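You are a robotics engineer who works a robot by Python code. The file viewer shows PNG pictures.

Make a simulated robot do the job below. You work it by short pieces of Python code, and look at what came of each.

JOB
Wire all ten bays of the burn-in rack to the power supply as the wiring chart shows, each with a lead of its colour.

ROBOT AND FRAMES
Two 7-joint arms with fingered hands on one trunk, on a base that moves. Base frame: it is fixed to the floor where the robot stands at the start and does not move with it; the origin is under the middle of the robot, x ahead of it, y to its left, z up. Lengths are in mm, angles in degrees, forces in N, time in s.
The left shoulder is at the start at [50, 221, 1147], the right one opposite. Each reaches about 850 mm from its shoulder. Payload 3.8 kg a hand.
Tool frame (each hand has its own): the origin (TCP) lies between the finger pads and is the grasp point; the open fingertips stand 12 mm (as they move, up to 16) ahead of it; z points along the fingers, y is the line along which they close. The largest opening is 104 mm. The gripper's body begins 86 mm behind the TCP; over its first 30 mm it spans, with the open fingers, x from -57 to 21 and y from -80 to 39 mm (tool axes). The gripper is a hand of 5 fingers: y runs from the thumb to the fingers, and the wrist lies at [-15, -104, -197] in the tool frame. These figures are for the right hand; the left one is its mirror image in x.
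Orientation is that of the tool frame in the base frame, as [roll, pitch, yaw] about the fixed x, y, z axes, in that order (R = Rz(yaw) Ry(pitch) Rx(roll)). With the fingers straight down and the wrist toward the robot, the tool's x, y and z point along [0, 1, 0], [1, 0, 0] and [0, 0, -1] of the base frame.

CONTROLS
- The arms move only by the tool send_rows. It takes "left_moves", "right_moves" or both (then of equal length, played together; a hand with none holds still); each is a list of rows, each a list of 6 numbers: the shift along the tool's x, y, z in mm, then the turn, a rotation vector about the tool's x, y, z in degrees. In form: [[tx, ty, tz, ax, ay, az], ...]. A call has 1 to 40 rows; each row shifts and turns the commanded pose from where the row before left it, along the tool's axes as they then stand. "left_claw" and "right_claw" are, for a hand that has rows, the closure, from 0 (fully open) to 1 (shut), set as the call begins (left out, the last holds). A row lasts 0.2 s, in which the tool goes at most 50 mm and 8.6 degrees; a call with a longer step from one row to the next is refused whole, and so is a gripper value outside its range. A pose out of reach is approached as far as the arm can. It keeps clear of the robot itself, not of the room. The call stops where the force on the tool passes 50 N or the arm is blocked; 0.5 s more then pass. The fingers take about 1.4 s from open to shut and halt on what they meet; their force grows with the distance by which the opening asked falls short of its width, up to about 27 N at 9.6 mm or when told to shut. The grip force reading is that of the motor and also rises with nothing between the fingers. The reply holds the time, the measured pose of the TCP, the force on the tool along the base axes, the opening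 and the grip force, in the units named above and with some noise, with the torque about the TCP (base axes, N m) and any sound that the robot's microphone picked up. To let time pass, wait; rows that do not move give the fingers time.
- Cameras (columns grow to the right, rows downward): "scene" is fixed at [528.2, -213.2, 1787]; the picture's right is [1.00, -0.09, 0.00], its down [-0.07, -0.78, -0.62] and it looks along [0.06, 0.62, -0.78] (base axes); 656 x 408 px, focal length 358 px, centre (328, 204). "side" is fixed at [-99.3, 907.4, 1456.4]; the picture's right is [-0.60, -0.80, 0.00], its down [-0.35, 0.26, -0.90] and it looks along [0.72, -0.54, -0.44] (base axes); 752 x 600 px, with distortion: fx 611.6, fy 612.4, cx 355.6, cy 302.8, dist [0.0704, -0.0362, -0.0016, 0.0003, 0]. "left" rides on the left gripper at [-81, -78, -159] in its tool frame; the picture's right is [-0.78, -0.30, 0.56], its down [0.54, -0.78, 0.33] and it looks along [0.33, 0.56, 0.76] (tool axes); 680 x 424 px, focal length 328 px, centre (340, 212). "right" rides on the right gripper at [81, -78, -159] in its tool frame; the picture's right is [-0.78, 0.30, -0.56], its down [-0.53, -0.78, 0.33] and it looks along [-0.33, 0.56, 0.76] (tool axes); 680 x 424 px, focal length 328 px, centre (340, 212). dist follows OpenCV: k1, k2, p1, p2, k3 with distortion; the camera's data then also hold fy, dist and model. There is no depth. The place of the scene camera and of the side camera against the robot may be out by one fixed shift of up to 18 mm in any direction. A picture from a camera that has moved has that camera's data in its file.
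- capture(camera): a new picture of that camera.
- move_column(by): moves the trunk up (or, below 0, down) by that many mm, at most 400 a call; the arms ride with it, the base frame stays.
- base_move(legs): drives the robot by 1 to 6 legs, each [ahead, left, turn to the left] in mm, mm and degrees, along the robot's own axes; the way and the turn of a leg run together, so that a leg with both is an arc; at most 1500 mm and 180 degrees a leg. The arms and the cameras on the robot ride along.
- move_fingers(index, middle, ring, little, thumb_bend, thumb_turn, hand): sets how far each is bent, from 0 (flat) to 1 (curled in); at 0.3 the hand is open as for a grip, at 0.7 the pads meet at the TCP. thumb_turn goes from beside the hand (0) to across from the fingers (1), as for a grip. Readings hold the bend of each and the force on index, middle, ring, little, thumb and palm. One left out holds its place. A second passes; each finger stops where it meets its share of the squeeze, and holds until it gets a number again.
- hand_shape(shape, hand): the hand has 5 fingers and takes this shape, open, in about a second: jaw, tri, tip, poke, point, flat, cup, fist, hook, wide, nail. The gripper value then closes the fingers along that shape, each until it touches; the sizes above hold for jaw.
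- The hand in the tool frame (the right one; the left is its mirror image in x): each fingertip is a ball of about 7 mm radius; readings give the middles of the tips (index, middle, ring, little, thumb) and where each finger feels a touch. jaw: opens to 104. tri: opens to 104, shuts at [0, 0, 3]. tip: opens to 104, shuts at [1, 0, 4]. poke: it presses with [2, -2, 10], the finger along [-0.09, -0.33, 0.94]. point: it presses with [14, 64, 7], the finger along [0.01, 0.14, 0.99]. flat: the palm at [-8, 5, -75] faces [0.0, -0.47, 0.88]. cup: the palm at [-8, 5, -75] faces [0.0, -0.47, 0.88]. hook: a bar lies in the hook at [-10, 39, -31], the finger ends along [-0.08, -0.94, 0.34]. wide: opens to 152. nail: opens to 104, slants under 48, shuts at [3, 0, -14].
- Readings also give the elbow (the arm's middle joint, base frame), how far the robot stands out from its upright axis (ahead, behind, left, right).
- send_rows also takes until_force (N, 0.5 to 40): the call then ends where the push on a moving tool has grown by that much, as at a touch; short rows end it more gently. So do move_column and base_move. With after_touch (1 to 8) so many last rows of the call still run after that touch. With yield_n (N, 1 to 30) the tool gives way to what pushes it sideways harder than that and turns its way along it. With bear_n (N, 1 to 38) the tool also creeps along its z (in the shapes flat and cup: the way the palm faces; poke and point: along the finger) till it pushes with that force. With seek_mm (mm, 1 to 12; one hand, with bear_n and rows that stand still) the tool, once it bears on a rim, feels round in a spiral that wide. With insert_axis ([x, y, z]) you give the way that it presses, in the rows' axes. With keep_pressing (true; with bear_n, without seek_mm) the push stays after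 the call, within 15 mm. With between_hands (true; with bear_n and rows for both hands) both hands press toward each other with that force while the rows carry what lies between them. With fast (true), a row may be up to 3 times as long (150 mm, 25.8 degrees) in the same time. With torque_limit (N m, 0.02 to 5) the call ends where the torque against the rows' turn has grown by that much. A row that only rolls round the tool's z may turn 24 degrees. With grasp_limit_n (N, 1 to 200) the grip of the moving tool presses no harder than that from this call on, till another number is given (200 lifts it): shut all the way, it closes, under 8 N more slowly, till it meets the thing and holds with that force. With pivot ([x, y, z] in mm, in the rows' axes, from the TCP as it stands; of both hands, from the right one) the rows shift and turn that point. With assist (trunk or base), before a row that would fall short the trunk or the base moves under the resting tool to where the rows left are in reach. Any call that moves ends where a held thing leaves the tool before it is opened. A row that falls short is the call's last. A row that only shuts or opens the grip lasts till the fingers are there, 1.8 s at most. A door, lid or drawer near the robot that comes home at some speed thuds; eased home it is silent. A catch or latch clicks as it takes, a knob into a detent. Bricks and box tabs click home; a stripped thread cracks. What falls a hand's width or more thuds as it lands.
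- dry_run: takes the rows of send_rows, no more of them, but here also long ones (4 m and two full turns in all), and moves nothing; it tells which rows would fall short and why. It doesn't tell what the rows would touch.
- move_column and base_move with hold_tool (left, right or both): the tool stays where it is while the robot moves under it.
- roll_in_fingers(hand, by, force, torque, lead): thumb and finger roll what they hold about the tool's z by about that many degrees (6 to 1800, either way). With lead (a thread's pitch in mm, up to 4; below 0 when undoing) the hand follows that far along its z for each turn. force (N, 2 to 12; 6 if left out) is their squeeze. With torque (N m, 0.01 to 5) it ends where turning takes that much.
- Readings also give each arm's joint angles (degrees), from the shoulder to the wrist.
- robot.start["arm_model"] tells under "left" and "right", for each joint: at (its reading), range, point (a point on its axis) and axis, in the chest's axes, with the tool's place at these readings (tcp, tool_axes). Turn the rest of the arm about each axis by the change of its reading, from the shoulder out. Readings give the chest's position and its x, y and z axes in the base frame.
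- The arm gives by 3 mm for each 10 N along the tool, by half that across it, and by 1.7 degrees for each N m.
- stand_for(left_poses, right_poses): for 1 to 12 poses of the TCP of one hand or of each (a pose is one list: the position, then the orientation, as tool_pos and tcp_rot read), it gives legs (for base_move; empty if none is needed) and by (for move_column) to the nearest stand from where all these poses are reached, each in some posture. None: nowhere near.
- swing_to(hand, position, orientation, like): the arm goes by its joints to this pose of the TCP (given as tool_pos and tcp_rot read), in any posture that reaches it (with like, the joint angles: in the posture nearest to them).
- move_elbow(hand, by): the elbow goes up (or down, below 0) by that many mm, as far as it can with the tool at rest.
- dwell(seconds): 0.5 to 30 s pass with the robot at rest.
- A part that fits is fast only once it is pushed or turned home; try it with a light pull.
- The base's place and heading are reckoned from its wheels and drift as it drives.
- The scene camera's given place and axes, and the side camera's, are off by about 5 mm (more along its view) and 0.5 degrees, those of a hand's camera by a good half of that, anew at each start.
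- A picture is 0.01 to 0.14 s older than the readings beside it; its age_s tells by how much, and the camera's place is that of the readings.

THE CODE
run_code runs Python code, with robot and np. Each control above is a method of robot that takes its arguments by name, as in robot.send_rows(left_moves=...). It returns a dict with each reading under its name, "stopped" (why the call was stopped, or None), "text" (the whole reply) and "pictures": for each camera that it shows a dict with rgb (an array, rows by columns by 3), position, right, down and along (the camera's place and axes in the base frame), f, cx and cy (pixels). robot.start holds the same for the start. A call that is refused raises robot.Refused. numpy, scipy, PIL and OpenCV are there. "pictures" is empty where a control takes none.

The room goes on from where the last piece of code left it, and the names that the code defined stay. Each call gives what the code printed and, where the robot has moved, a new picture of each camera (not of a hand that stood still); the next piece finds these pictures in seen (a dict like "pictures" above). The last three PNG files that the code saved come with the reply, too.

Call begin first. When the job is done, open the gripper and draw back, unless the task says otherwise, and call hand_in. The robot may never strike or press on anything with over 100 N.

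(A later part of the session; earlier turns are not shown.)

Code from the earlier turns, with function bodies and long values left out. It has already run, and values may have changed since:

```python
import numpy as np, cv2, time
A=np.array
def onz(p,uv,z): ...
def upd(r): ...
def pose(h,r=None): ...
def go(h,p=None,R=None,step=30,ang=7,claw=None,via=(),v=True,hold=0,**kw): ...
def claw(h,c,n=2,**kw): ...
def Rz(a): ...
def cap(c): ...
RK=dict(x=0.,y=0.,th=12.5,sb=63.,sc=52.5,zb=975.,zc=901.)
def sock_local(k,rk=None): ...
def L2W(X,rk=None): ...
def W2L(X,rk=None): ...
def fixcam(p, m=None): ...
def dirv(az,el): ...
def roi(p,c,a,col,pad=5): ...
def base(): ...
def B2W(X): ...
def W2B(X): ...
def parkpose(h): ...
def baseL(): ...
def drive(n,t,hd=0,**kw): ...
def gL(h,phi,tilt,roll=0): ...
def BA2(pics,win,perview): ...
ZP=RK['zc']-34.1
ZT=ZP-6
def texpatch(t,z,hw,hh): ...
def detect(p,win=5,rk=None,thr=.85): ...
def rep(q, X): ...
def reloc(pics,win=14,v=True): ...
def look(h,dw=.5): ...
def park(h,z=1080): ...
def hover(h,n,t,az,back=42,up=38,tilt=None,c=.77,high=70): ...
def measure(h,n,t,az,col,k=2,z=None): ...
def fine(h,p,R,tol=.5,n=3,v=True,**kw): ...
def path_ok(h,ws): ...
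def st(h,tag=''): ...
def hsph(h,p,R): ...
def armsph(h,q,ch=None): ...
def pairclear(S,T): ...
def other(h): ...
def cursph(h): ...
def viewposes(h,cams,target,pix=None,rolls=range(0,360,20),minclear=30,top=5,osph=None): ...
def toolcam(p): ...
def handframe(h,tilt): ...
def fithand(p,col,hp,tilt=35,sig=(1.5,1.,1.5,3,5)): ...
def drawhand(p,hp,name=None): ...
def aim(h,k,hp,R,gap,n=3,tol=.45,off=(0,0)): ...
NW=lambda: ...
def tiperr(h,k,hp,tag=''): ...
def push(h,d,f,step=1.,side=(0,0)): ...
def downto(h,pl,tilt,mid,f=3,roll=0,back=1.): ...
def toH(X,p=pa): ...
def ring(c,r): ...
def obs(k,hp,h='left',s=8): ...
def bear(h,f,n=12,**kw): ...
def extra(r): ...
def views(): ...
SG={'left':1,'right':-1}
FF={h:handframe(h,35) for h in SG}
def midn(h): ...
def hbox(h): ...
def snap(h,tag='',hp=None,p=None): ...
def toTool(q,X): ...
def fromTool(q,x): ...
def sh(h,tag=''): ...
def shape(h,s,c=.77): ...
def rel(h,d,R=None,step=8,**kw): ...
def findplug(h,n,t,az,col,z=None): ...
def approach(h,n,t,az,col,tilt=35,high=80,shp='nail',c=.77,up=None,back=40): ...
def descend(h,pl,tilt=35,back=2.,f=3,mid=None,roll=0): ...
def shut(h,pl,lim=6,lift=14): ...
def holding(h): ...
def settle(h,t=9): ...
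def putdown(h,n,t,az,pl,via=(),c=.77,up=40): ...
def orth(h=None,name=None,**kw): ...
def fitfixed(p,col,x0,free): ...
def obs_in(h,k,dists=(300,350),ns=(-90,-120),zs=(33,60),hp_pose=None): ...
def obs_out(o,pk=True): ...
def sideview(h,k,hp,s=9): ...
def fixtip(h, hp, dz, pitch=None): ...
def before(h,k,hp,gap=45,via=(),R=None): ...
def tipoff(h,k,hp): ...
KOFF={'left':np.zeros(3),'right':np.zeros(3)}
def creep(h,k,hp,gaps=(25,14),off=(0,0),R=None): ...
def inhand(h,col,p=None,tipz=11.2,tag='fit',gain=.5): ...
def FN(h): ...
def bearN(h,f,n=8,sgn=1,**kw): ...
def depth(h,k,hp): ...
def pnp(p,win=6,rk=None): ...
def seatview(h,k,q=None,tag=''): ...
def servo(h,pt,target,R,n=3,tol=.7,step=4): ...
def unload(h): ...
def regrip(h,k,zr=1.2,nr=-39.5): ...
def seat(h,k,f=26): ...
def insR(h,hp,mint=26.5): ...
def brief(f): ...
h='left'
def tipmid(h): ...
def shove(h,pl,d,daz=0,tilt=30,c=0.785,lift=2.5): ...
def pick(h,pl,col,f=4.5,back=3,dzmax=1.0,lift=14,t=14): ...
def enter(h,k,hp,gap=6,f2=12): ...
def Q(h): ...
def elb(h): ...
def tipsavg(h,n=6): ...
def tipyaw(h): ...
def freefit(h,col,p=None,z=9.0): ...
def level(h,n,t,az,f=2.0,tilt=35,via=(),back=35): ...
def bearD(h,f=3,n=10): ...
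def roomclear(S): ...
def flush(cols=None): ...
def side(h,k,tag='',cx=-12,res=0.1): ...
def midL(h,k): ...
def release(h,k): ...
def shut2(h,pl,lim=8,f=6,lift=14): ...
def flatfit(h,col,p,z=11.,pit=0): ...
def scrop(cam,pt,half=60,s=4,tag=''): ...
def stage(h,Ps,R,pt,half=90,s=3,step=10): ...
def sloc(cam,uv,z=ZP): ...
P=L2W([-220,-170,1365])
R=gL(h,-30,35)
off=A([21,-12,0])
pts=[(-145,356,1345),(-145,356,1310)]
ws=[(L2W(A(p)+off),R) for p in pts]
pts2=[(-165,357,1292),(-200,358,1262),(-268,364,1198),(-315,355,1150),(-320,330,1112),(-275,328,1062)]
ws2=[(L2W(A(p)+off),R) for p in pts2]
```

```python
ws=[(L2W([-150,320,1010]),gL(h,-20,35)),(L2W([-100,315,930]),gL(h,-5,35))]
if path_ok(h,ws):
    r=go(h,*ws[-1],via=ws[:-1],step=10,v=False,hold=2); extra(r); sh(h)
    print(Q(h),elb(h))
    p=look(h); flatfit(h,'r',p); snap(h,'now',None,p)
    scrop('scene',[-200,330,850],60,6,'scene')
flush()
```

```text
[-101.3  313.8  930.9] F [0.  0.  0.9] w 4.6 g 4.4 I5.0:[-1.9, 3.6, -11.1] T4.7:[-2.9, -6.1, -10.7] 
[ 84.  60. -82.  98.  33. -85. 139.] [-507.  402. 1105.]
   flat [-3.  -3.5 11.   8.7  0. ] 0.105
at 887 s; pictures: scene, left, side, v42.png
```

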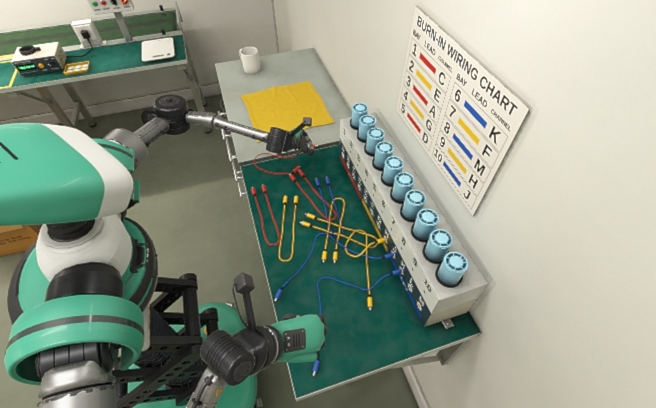

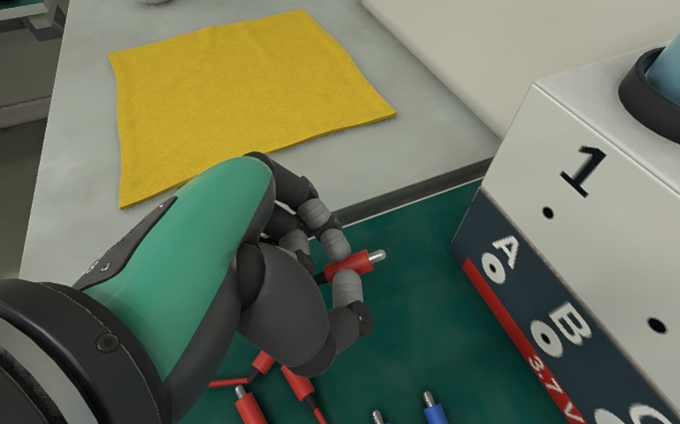

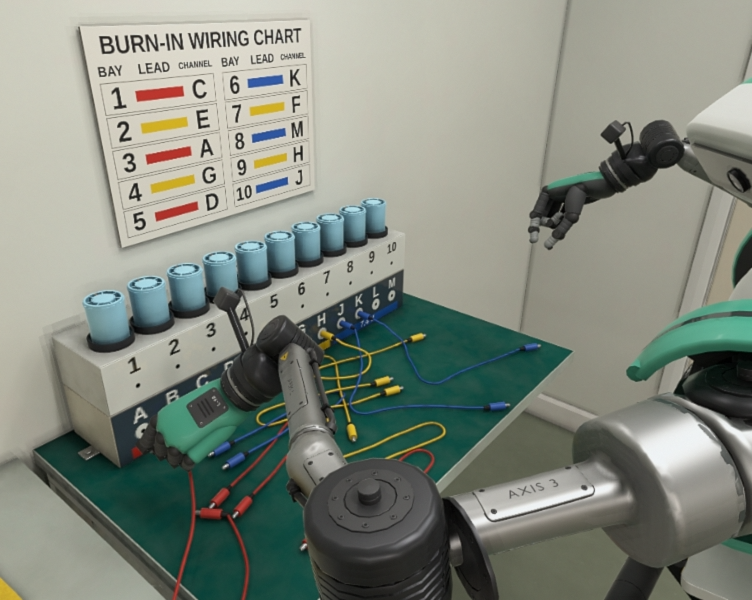

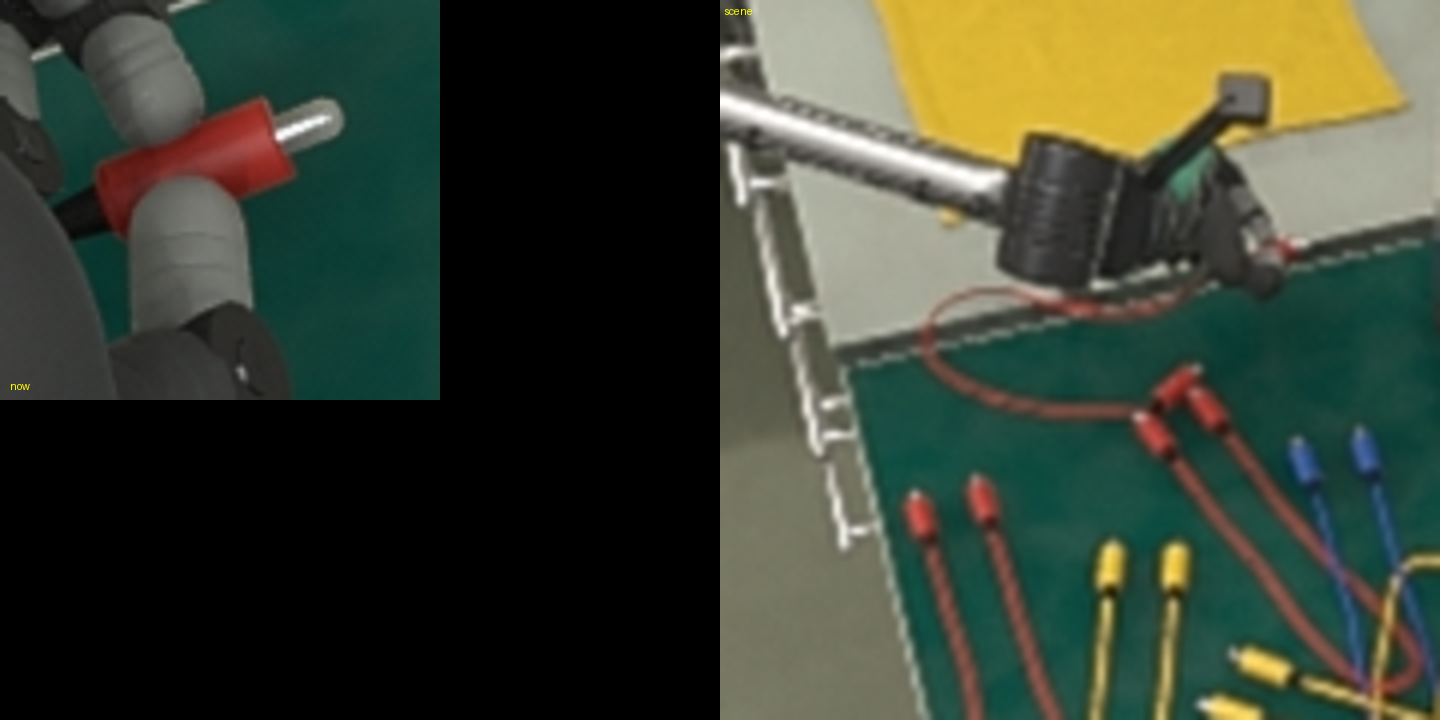

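```python
def reseat(h,n,t,az,col,via=()):
    R=gL(h,az,35); c=FF[h]@A([-2,-2*SG[h],11.])
    P=L2W([n,t,ZP])-R@c
    ws=list(via)+[(P+[0,0,10],R)]
    if not path_ok(h,ws): return
    go(h,*ws[-1],via=ws[:-1],step=10,ang=4,v=False)
    go(h,P+[0,0,3],R,step=2,v=False)
    dn=[float(v) for v in R.T@A([0,0,-1.])]
    upd(robot.send_rows(**{h+'_moves':[[0]*6]*10},bear_n=5,insert_axis=dn,grasp_limit_n=2)); sh(h,'press'); snap(h,'press')
    upd(robot.send_rows(**{h+'_moves':[[0]*6]*5},bear_n=5,insert_axis=dn,grasp_limit_n=8)); sh(h,'grip')
    p=snap(h,'grip')
    return p
p=reseat(h,-80,325,0,'r')
flatfit(h,'r',p)
q=pnp(p); print(q['n'], FF[h].T@toTool(q,L2W([-80,325,ZP])))
flush()
```

```text
press [-76.5 325.3 841.4] F [-0.2  1.   5.4] w 4.7 g 1.9 I4.7:[-3.1, 3.1, -11.1] T4.4:[-3.6, -6.6, -12.1] 
grip [-76.5 325.3 841.2] F [1.3 0.2 4.2] w 4.8 g 8.5 I9.2:[-3.1, 3.0, -10.3] T9.0:[-3.2, -8.1, -12.1] 
   flat [-2.6 -3.3 11.  -0.6  0. ] 0.152
0 [-3.62 -1.68 10.51]
at 894 s; pictures: scene, left, side, v43.png
```

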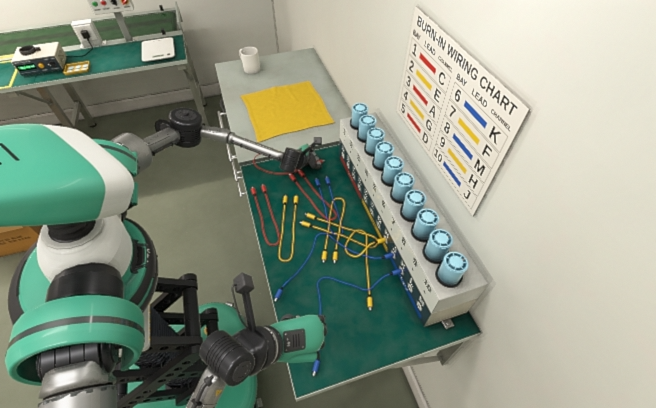

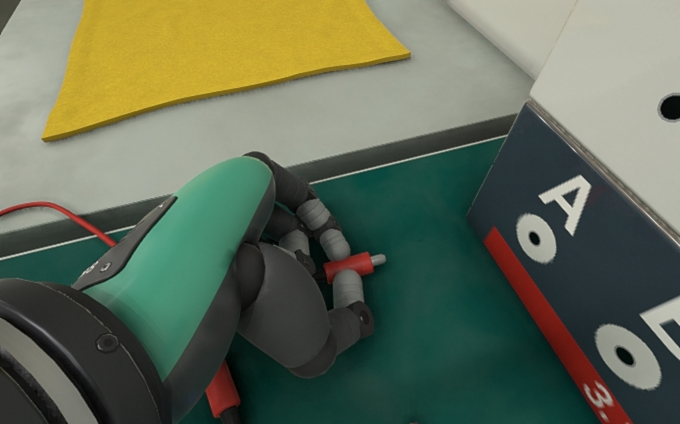

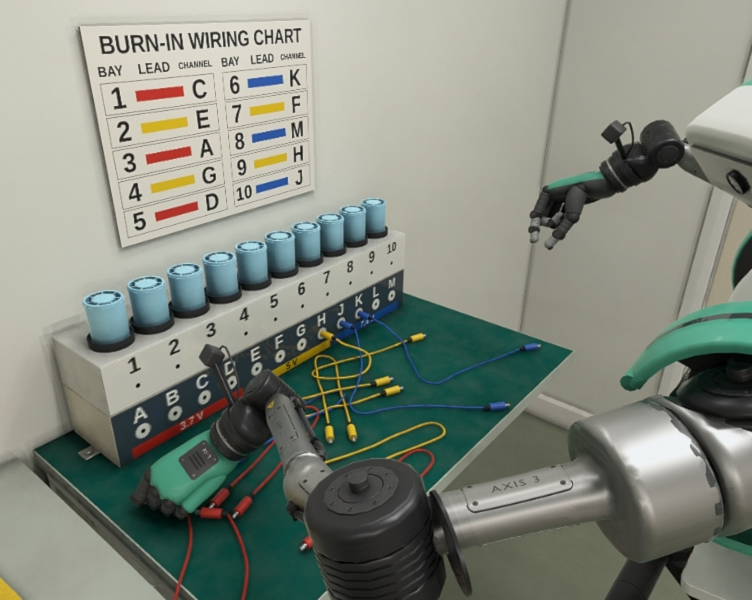

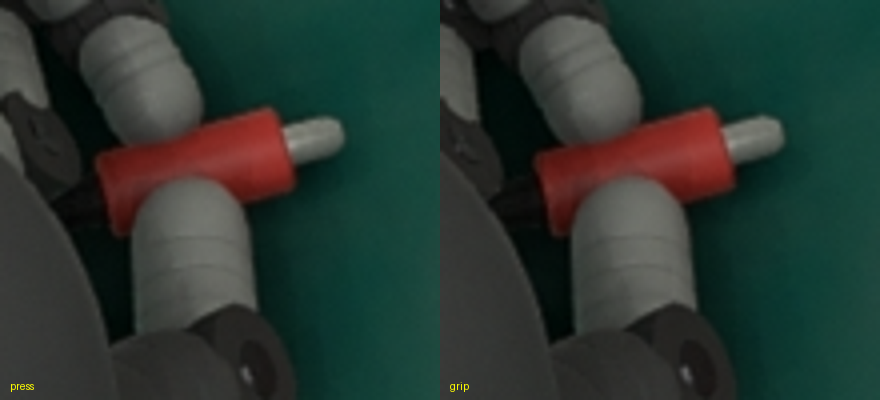

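```python
def mkhp(h,x,col):
    F=FF[h]; hp=dict(c=F@x[:3],a=F@dirv(x[3],x[4]),x=x,col=col); hp['tip']=hp['c']+21.5*hp['a']; return hp
def inhand2(h,col,z=10.5,pit=1.5,p=None,tag='fit'):
    p=p or look(h)
    x,rms=fitfixed(p,col,A([-2.,-2.*SG[h],z,-3.*SG[h],pit]),[0,1,3])
    hp=mkhp(h,x,col); print('inhand',x.round(1),'tip',(FF[h].T@hp['tip']).round(1),round(rms,3)); snap(h,tag,hp,p); return hp
rel(h,[0,0,16],step=4,hold=1); sh(h,'lift')
hp=inhand2(h,'r')
ok=before(h,'A',hp)
hp=inhand2(h,'r')
e=creep(h,'A',hp,gaps=(22,12),R=insR(h,hp))
if obs_in(h,'A',zs=(60,)):
    sideview(h,'A',hp)
flush()
```

```text
lift [-77.8 326.1 854.8] F [-0.8  0.2  0.5] w 4.0 g 3.4 I4.0:[-1.7, 3.0, -10.6] T4.0:[-2.3, -7.9, -12.3] 
inhand [-2.7 -3.9 10.5 -1.9  1.5] tip [18.7 -4.6 11.1] 0.158
before [-62.4 299.4 875.8] F [0.3 0.6 0. ] w 4.2 g 3.5 I3.9:[-1.1, 3.5, -10.3] T3.6:[-1.4, -7.2, -11.9] 
q [ 81.  46. -83.  80.  32. -86. 143.] elbow [-460.  353. 1082.]
inhand [-2.9 -4.  10.5 -1.6  1.5] tip [18.6 -4.6 11.1] 0.152
  gap 22 tip [-21.5   0.9  -1.2] lm 7
  gap 12 tip [-12.4  -0.8  -0.1] lm 7
view [-90. -54. 947.] [ 82.   1. -77.  42. -46.  67. -19.] m 24 cl 40
own lm 7 obs lm 6 tip [-12.4  -0.6  -0.3] axis [ 1.   -0.   -0.03]
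at 909 s; pictures: scene, right, left, side, v44.png
```

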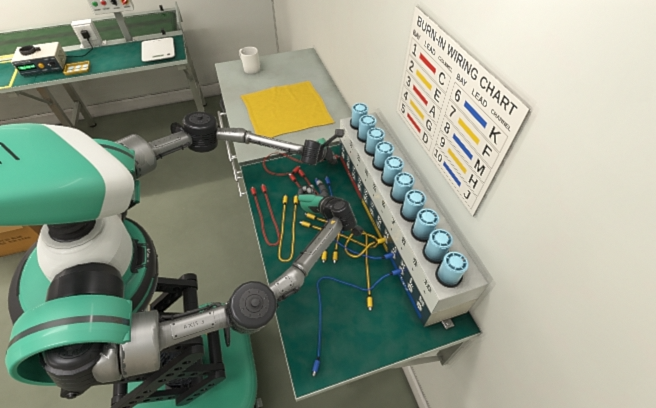

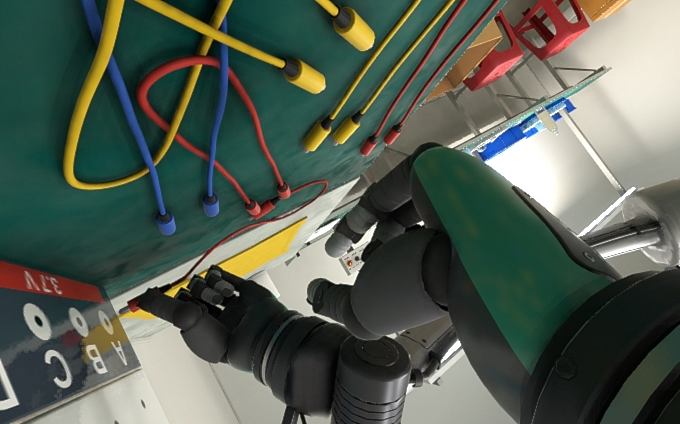

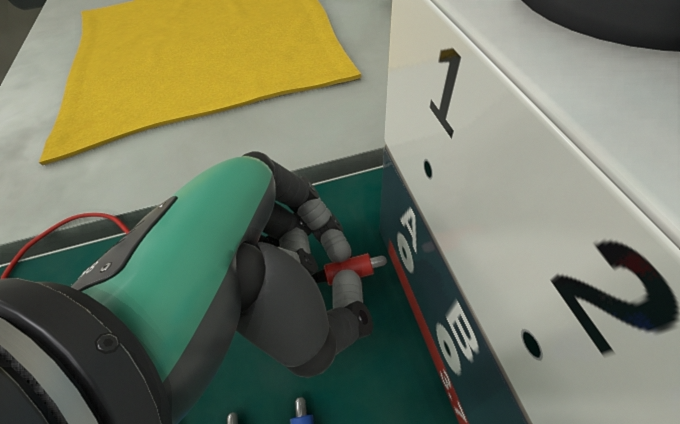

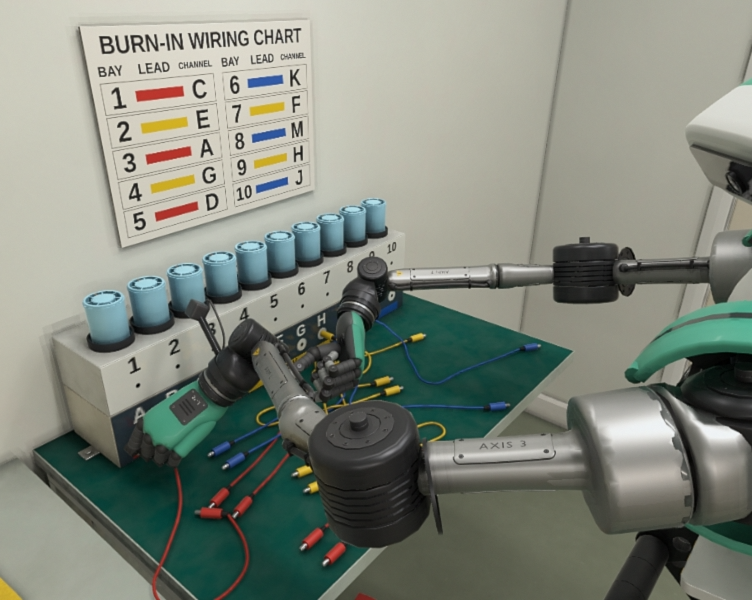

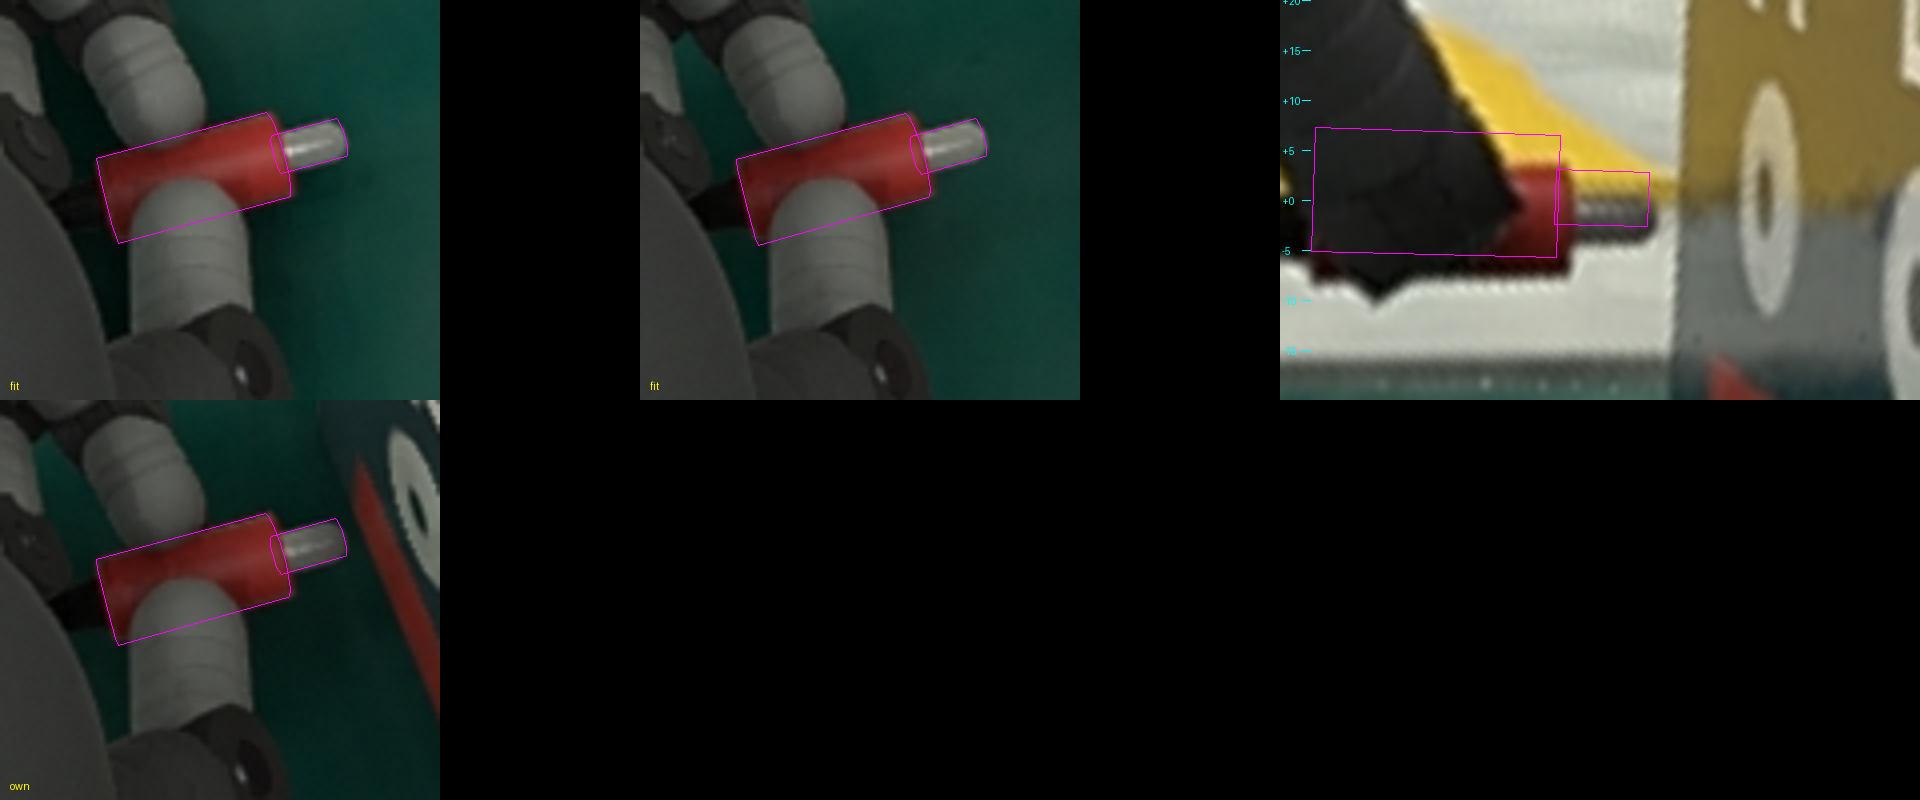

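```python
hp=fixtip(h,hp,-1.5,3.7)
def nudge(h,k,hp,gap,R=None,tol=0.6,n=4,off=(0,0)):
    # closed loop on the joint readings, with the last camera offset
    for i in range(n):
        d=A([-gap,off[0],off[1]])-depth(h,k,hp)
        if i and np.hypot(d[1],d[2])<tol and abs(d[0])<1.5: break
        r=rel(h,d*(1 if i==0 else 0.8),R,step=3,hold=1)
    return depth(h,k,hp)
e=creep(h,'A',hp,gaps=(8,),R=insR(h,hp))
print(nudge(h,'A',hp,3).round(1))
sideview(h,'A',hp)
flush()
```

```text
tip now [19.1 -3.9  9.4] [-3.34  5.2 ]
  gap 8 tip [-8.2  0.3 -0.5] lm 7
[-2.2  0.5 -0.2]
own lm 0 obs lm 5 tip [-0.7 -1.4  1.7] axis [ 1.    0.   -0.03]
at 912 s; pictures: scene, left, side, v45.png
```

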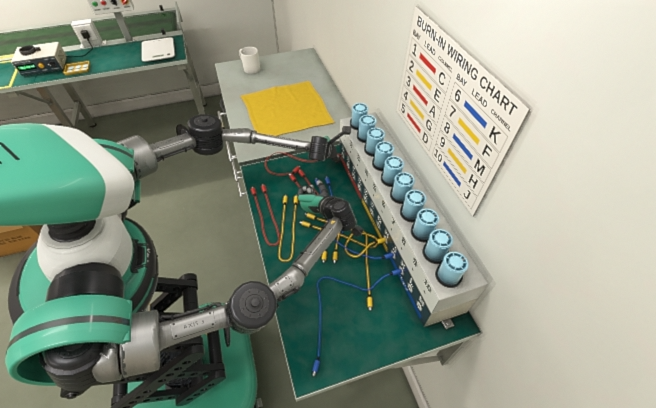

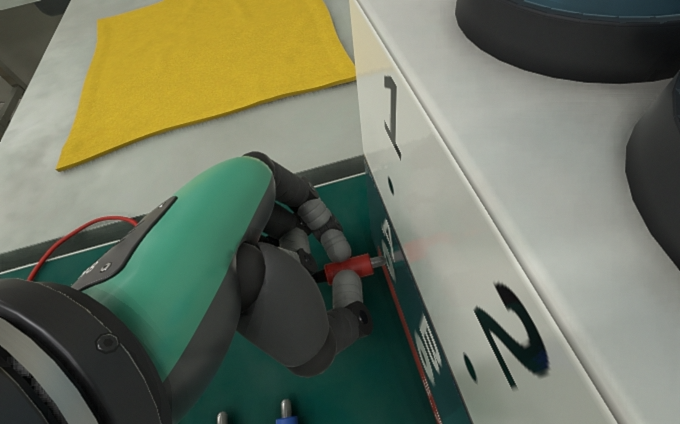

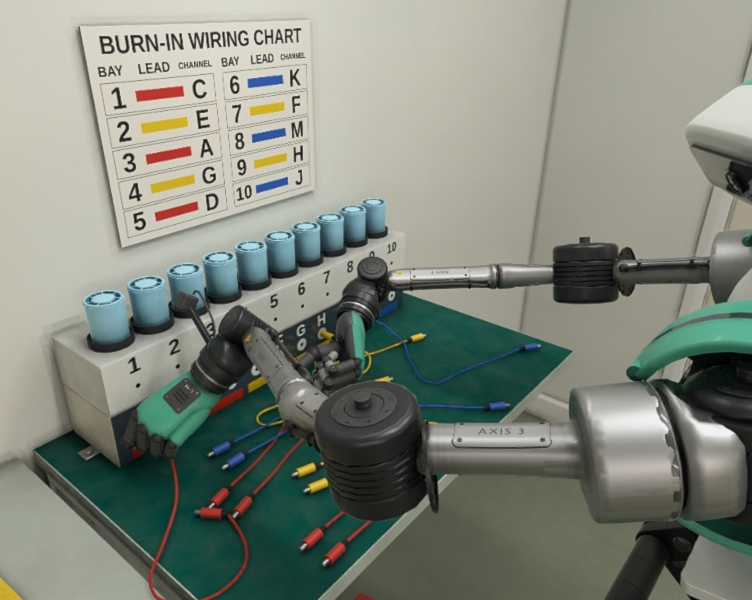

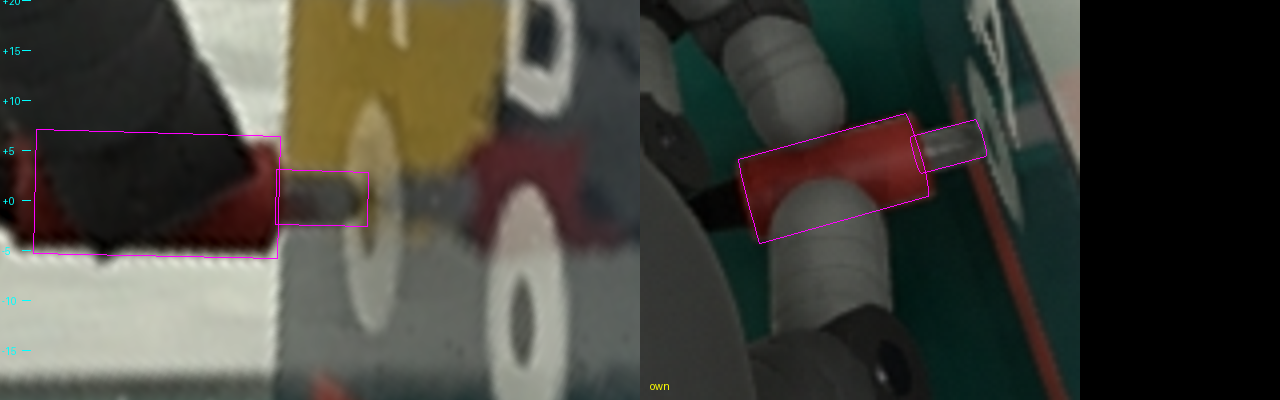

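```python
KOFF[h]=KOFF[h]+A([0,-0.2,1.7])
def enter2(h,k,hp,f=5,obs=True):
    print(' at',nudge(h,k,hp,2.0).round(1))
    d=depth(h,k,hp)
    r=rel(h,A([2.0,0,0])-d,step=1,until_force=4,hold=1); sh(h,'mouth'); d=depth(h,k,hp); print(' depth',d.round(1))
    if obs: side(h,k,'mouth')
    snap(h,'mouth',hp)
    if d[0]<0.8 and r['stopped']: print('ON THE FACE'); return d
    bearN(h,f,n=7,grasp_limit_n=12); sh(h,'b%d'%f); d=depth(h,k,hp); print(' depth',d.round(1))
    if obs: side(h,k,'b%d'%f)
    snap(h,'b%d'%f,hp)
    return d
d=enter2(h,'A',hp)
flush()
```

```text
at [-2.8 -0.1 -0.4]
mouth [-14.2 296.1 877.8] F [-2.2 -1.1  0.2] w 4.1 g 8.0 I7.1:[-1.0, 2.6, -9.0] T7.8:[-1.6, -8.0, -8.3] 
 depth [ 2.9 -1.  -1. ]
b5 [-13.7 297.3 878.5] F [-4.2 -0.2  0.3] w 4.0 g 11.6 I10.7:[-1.9, 3.7, -8.9] T10.6:[-3.0, -6.7, -8.5] 
 depth [ 3.4  0.3 -0.3]
at 918 s; pictures: scene, left, side, v46.png
```

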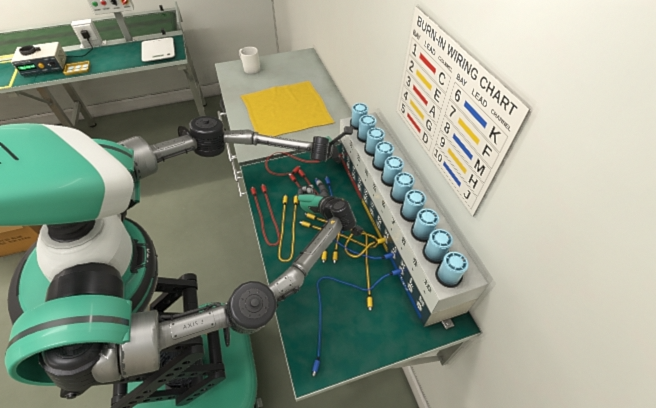

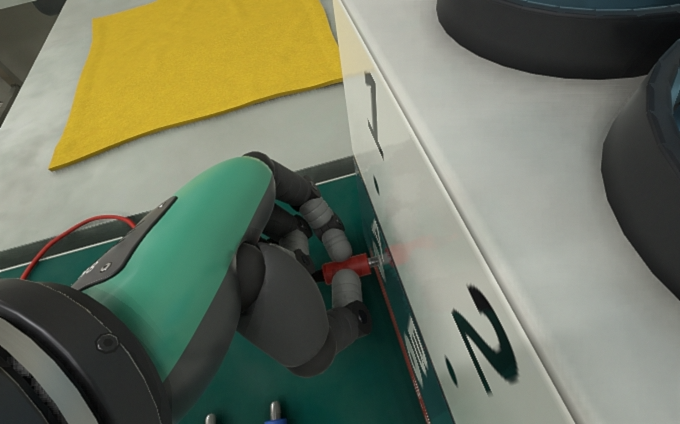

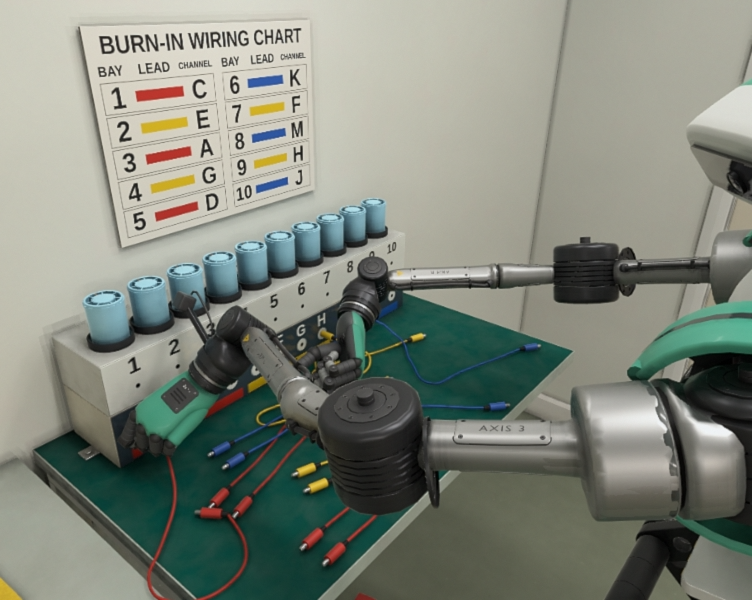

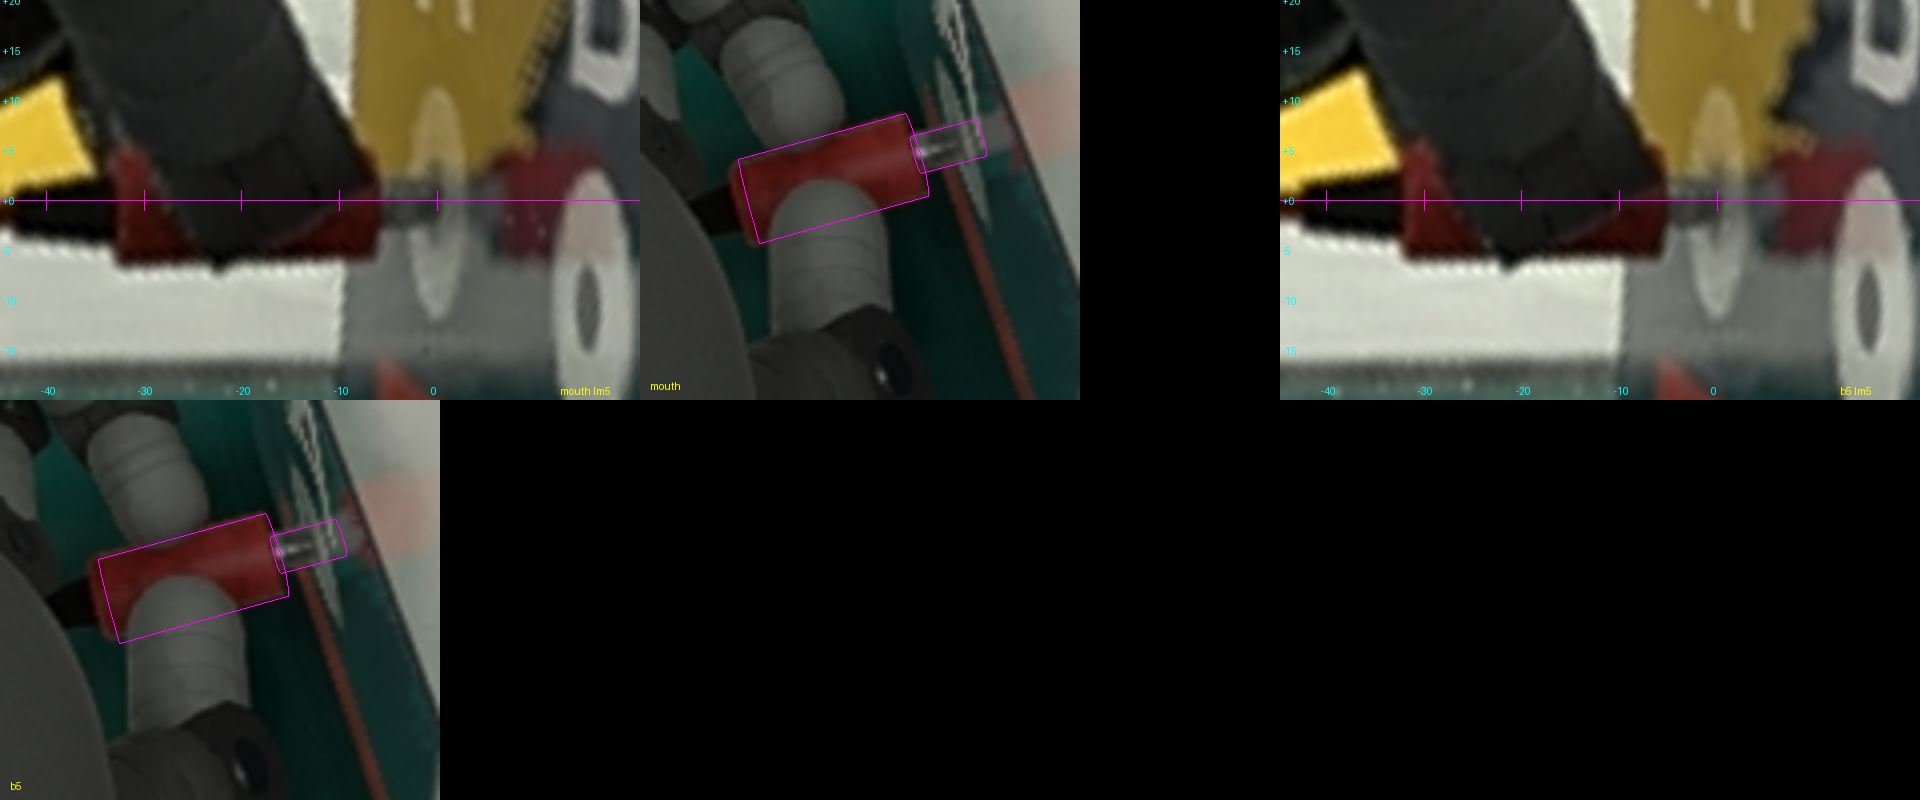

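```python
bearN(h,8.5,n=7,grasp_limit_n=22); sh(h,'b8'); print(depth(h,'A',hp).round(1))
side(h,'A','b8'); snap(h,'b8',hp)
flush()
```

```text
b8 [-11.9 296.5 879. ] F [-7.8 -1.  -0.9] w 3.1 g 22.2 I19.7:[0.0, 3.9, -7.6] T21.0:[-1.5, -6.6, -7.2] 
[ 5.3 -0.6  0.2]
at 920 s; pictures: scene, side, v47.png
```

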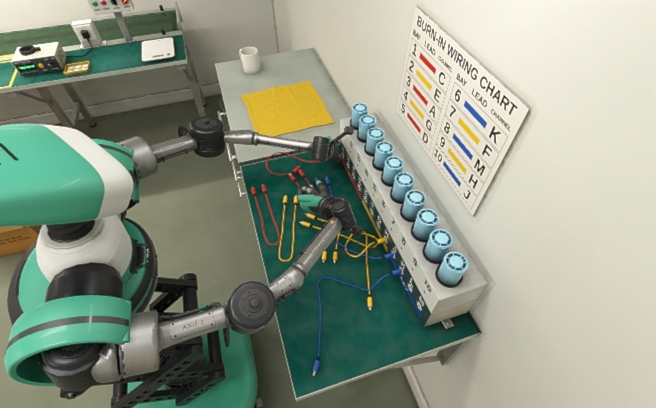

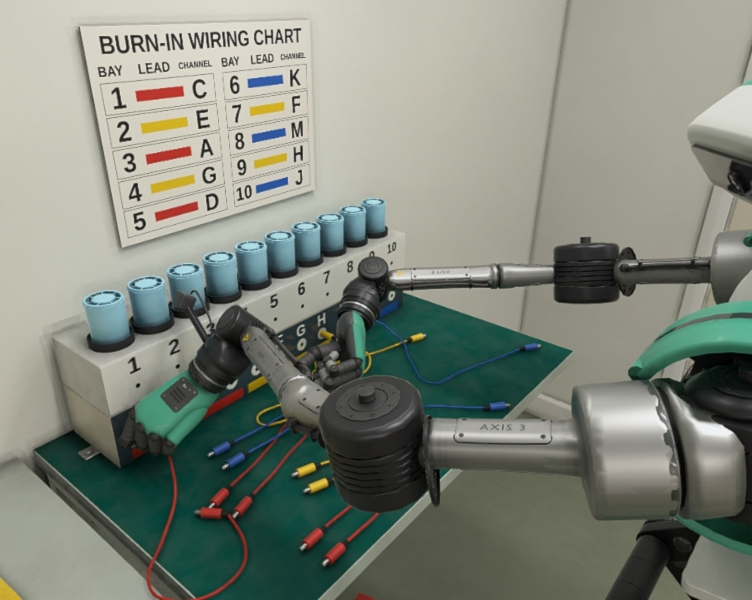

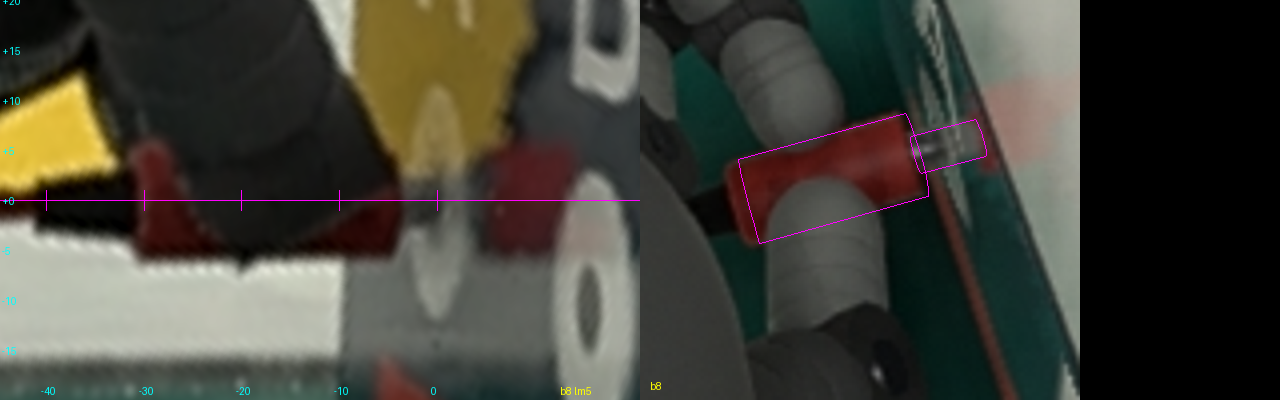

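```python
def deep(h,k,nr=-20.5,zr=-0.5,obs=True,tilt=33):
    unload(h); claw(h,0.82,3)
    R=gL(h,0,tilt); m=midn(h); T=sock_local(k)+[nr,0,zr]
    for i in range(3):
        p,R0=pose(h); d=T-(W2L(p+R0@m)+KOFF[h])
        if i and abs(d[1])<0.7 and abs(d[2])<0.7 and abs(d[0])<1.5: break
        go(h,p+R0@m-R@m+Rz(RK['th'])@(d*(1 if i==0 else 0.8)),R,step=3,ang=2,v=False,hold=1)
    q=pnp(look(h)); print('deep kin',midL(h,k),'cam',(W2L(fromTool(q,m))-sock_local(k)).round(1),'lm',q['n'])
    snap(h,'around',None,q.get('raw'))
    if obs: side(h,k,'around')
deep(h,'A')
flush()
```

```text
deep kin [-20.7   0.2  -0.4] cam [-21.4  -0.3  -0.5] lm 6
at 925 s; pictures: scene, left, side, v48.png
```

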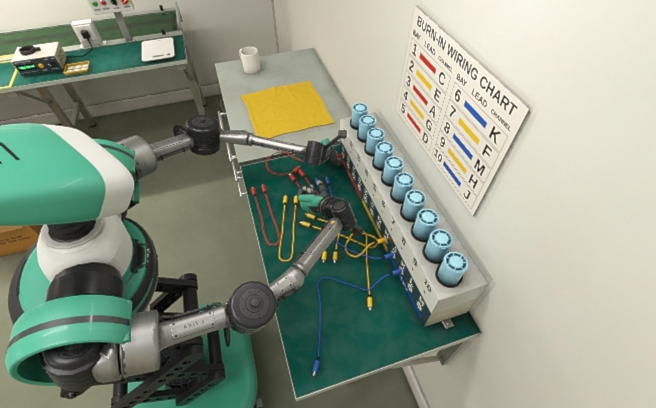

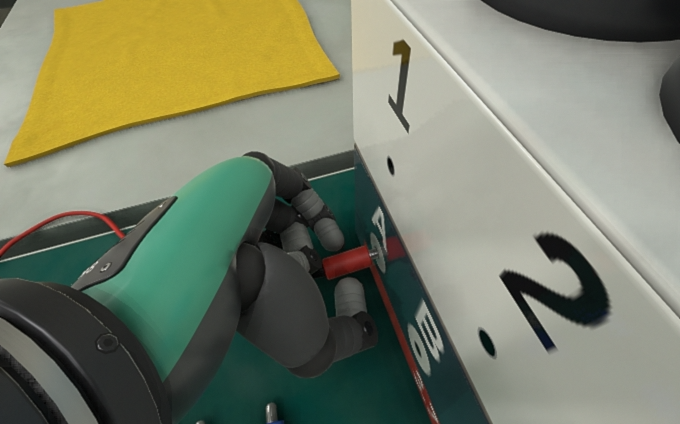

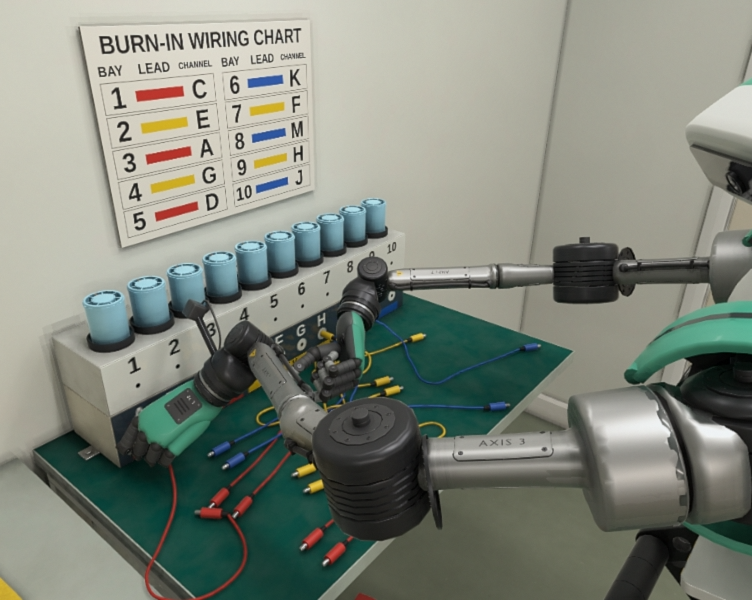

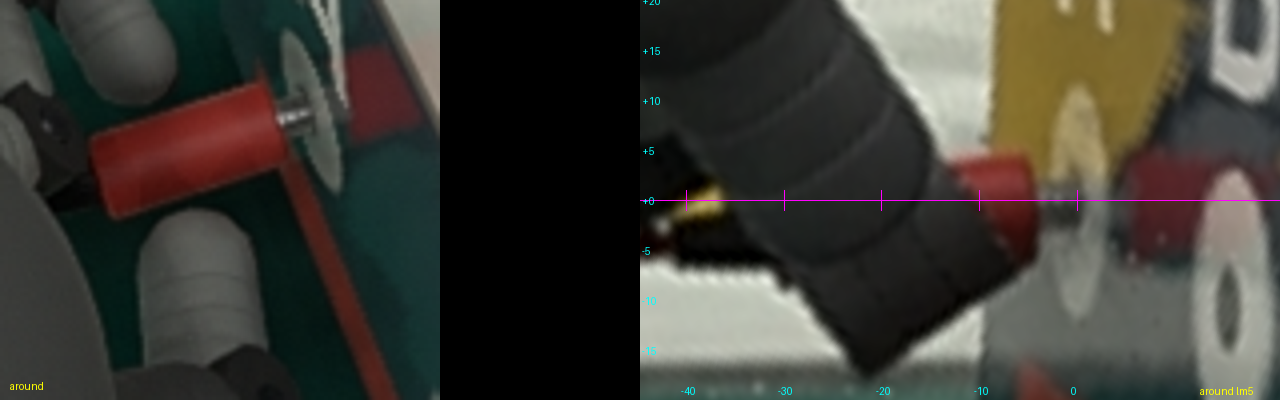

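```python
def heard(r): return 'snap' in str(r.get('heard',''))
def home(h,k,up=1.8,obs=True,fs=(9,13,17)):
    claw(h,1,8,grasp_limit_n=10); sh(h,'shut')
    rel(h,[0.5,0,up],step=1,hold=1); print(' mid',midL(h,k))
    got=False
    for f in fs:
        r=bearN(h,f,n=7,grasp_limit_n=24); sh(h,'b%d'%f); m=midL(h,k); print(' mid',m)
        if heard(r): got=True; break
        if not holding(h) or m[0]>-8: break
    snap(h,'pushed')
    if obs: side(h,k,'pushed')
    return got
got=home(h,'A'); print(got)
if got: release(h,'A'); side(h,'A','free')
flush()
```

```text
shut [-13.2 295.8 873.2] F [-0.3  1.7  1. ] w 6.3 g 10.1 I8.9:[-2.8, 4.6, -13.1] T7.4:[-1.6, -7.4, -14.8] 
 mid [-22.8  -1.    1.5]
b9 [-11.2 297.2 874.3] F [-8.4  1.8 -0.6] w 5.5 g 24.2 I22.6:[-5.2, 4.5, -10.5] T21.1:[-2.6, -6.3, -11.4] 
 mid [-19.6   1.8   1.7]
b13 [ -8.6 296.2 874.3] F [-11.9   1.7  -1.7] w 5.5 g 24.2 I23.7:[-4.7, 4.7, -10.7] T21.6:[-3.0, -6.1, -12.5] 
 mid [-17.1   0.8   1.7]
   >> ['heard: snap']
b17 [ -5.4 296.8 875. ] F [-15.6   0.7   0. ] w 5.8 g 23.8 I23.3:[-4.7, 5.2, -11.2] T22.8:[-2.2, -5.8, -12.5] 
 mid [-13.8   1.4   2.4]
True
at 939 s; pictures: scene, left, side, v49.png
```

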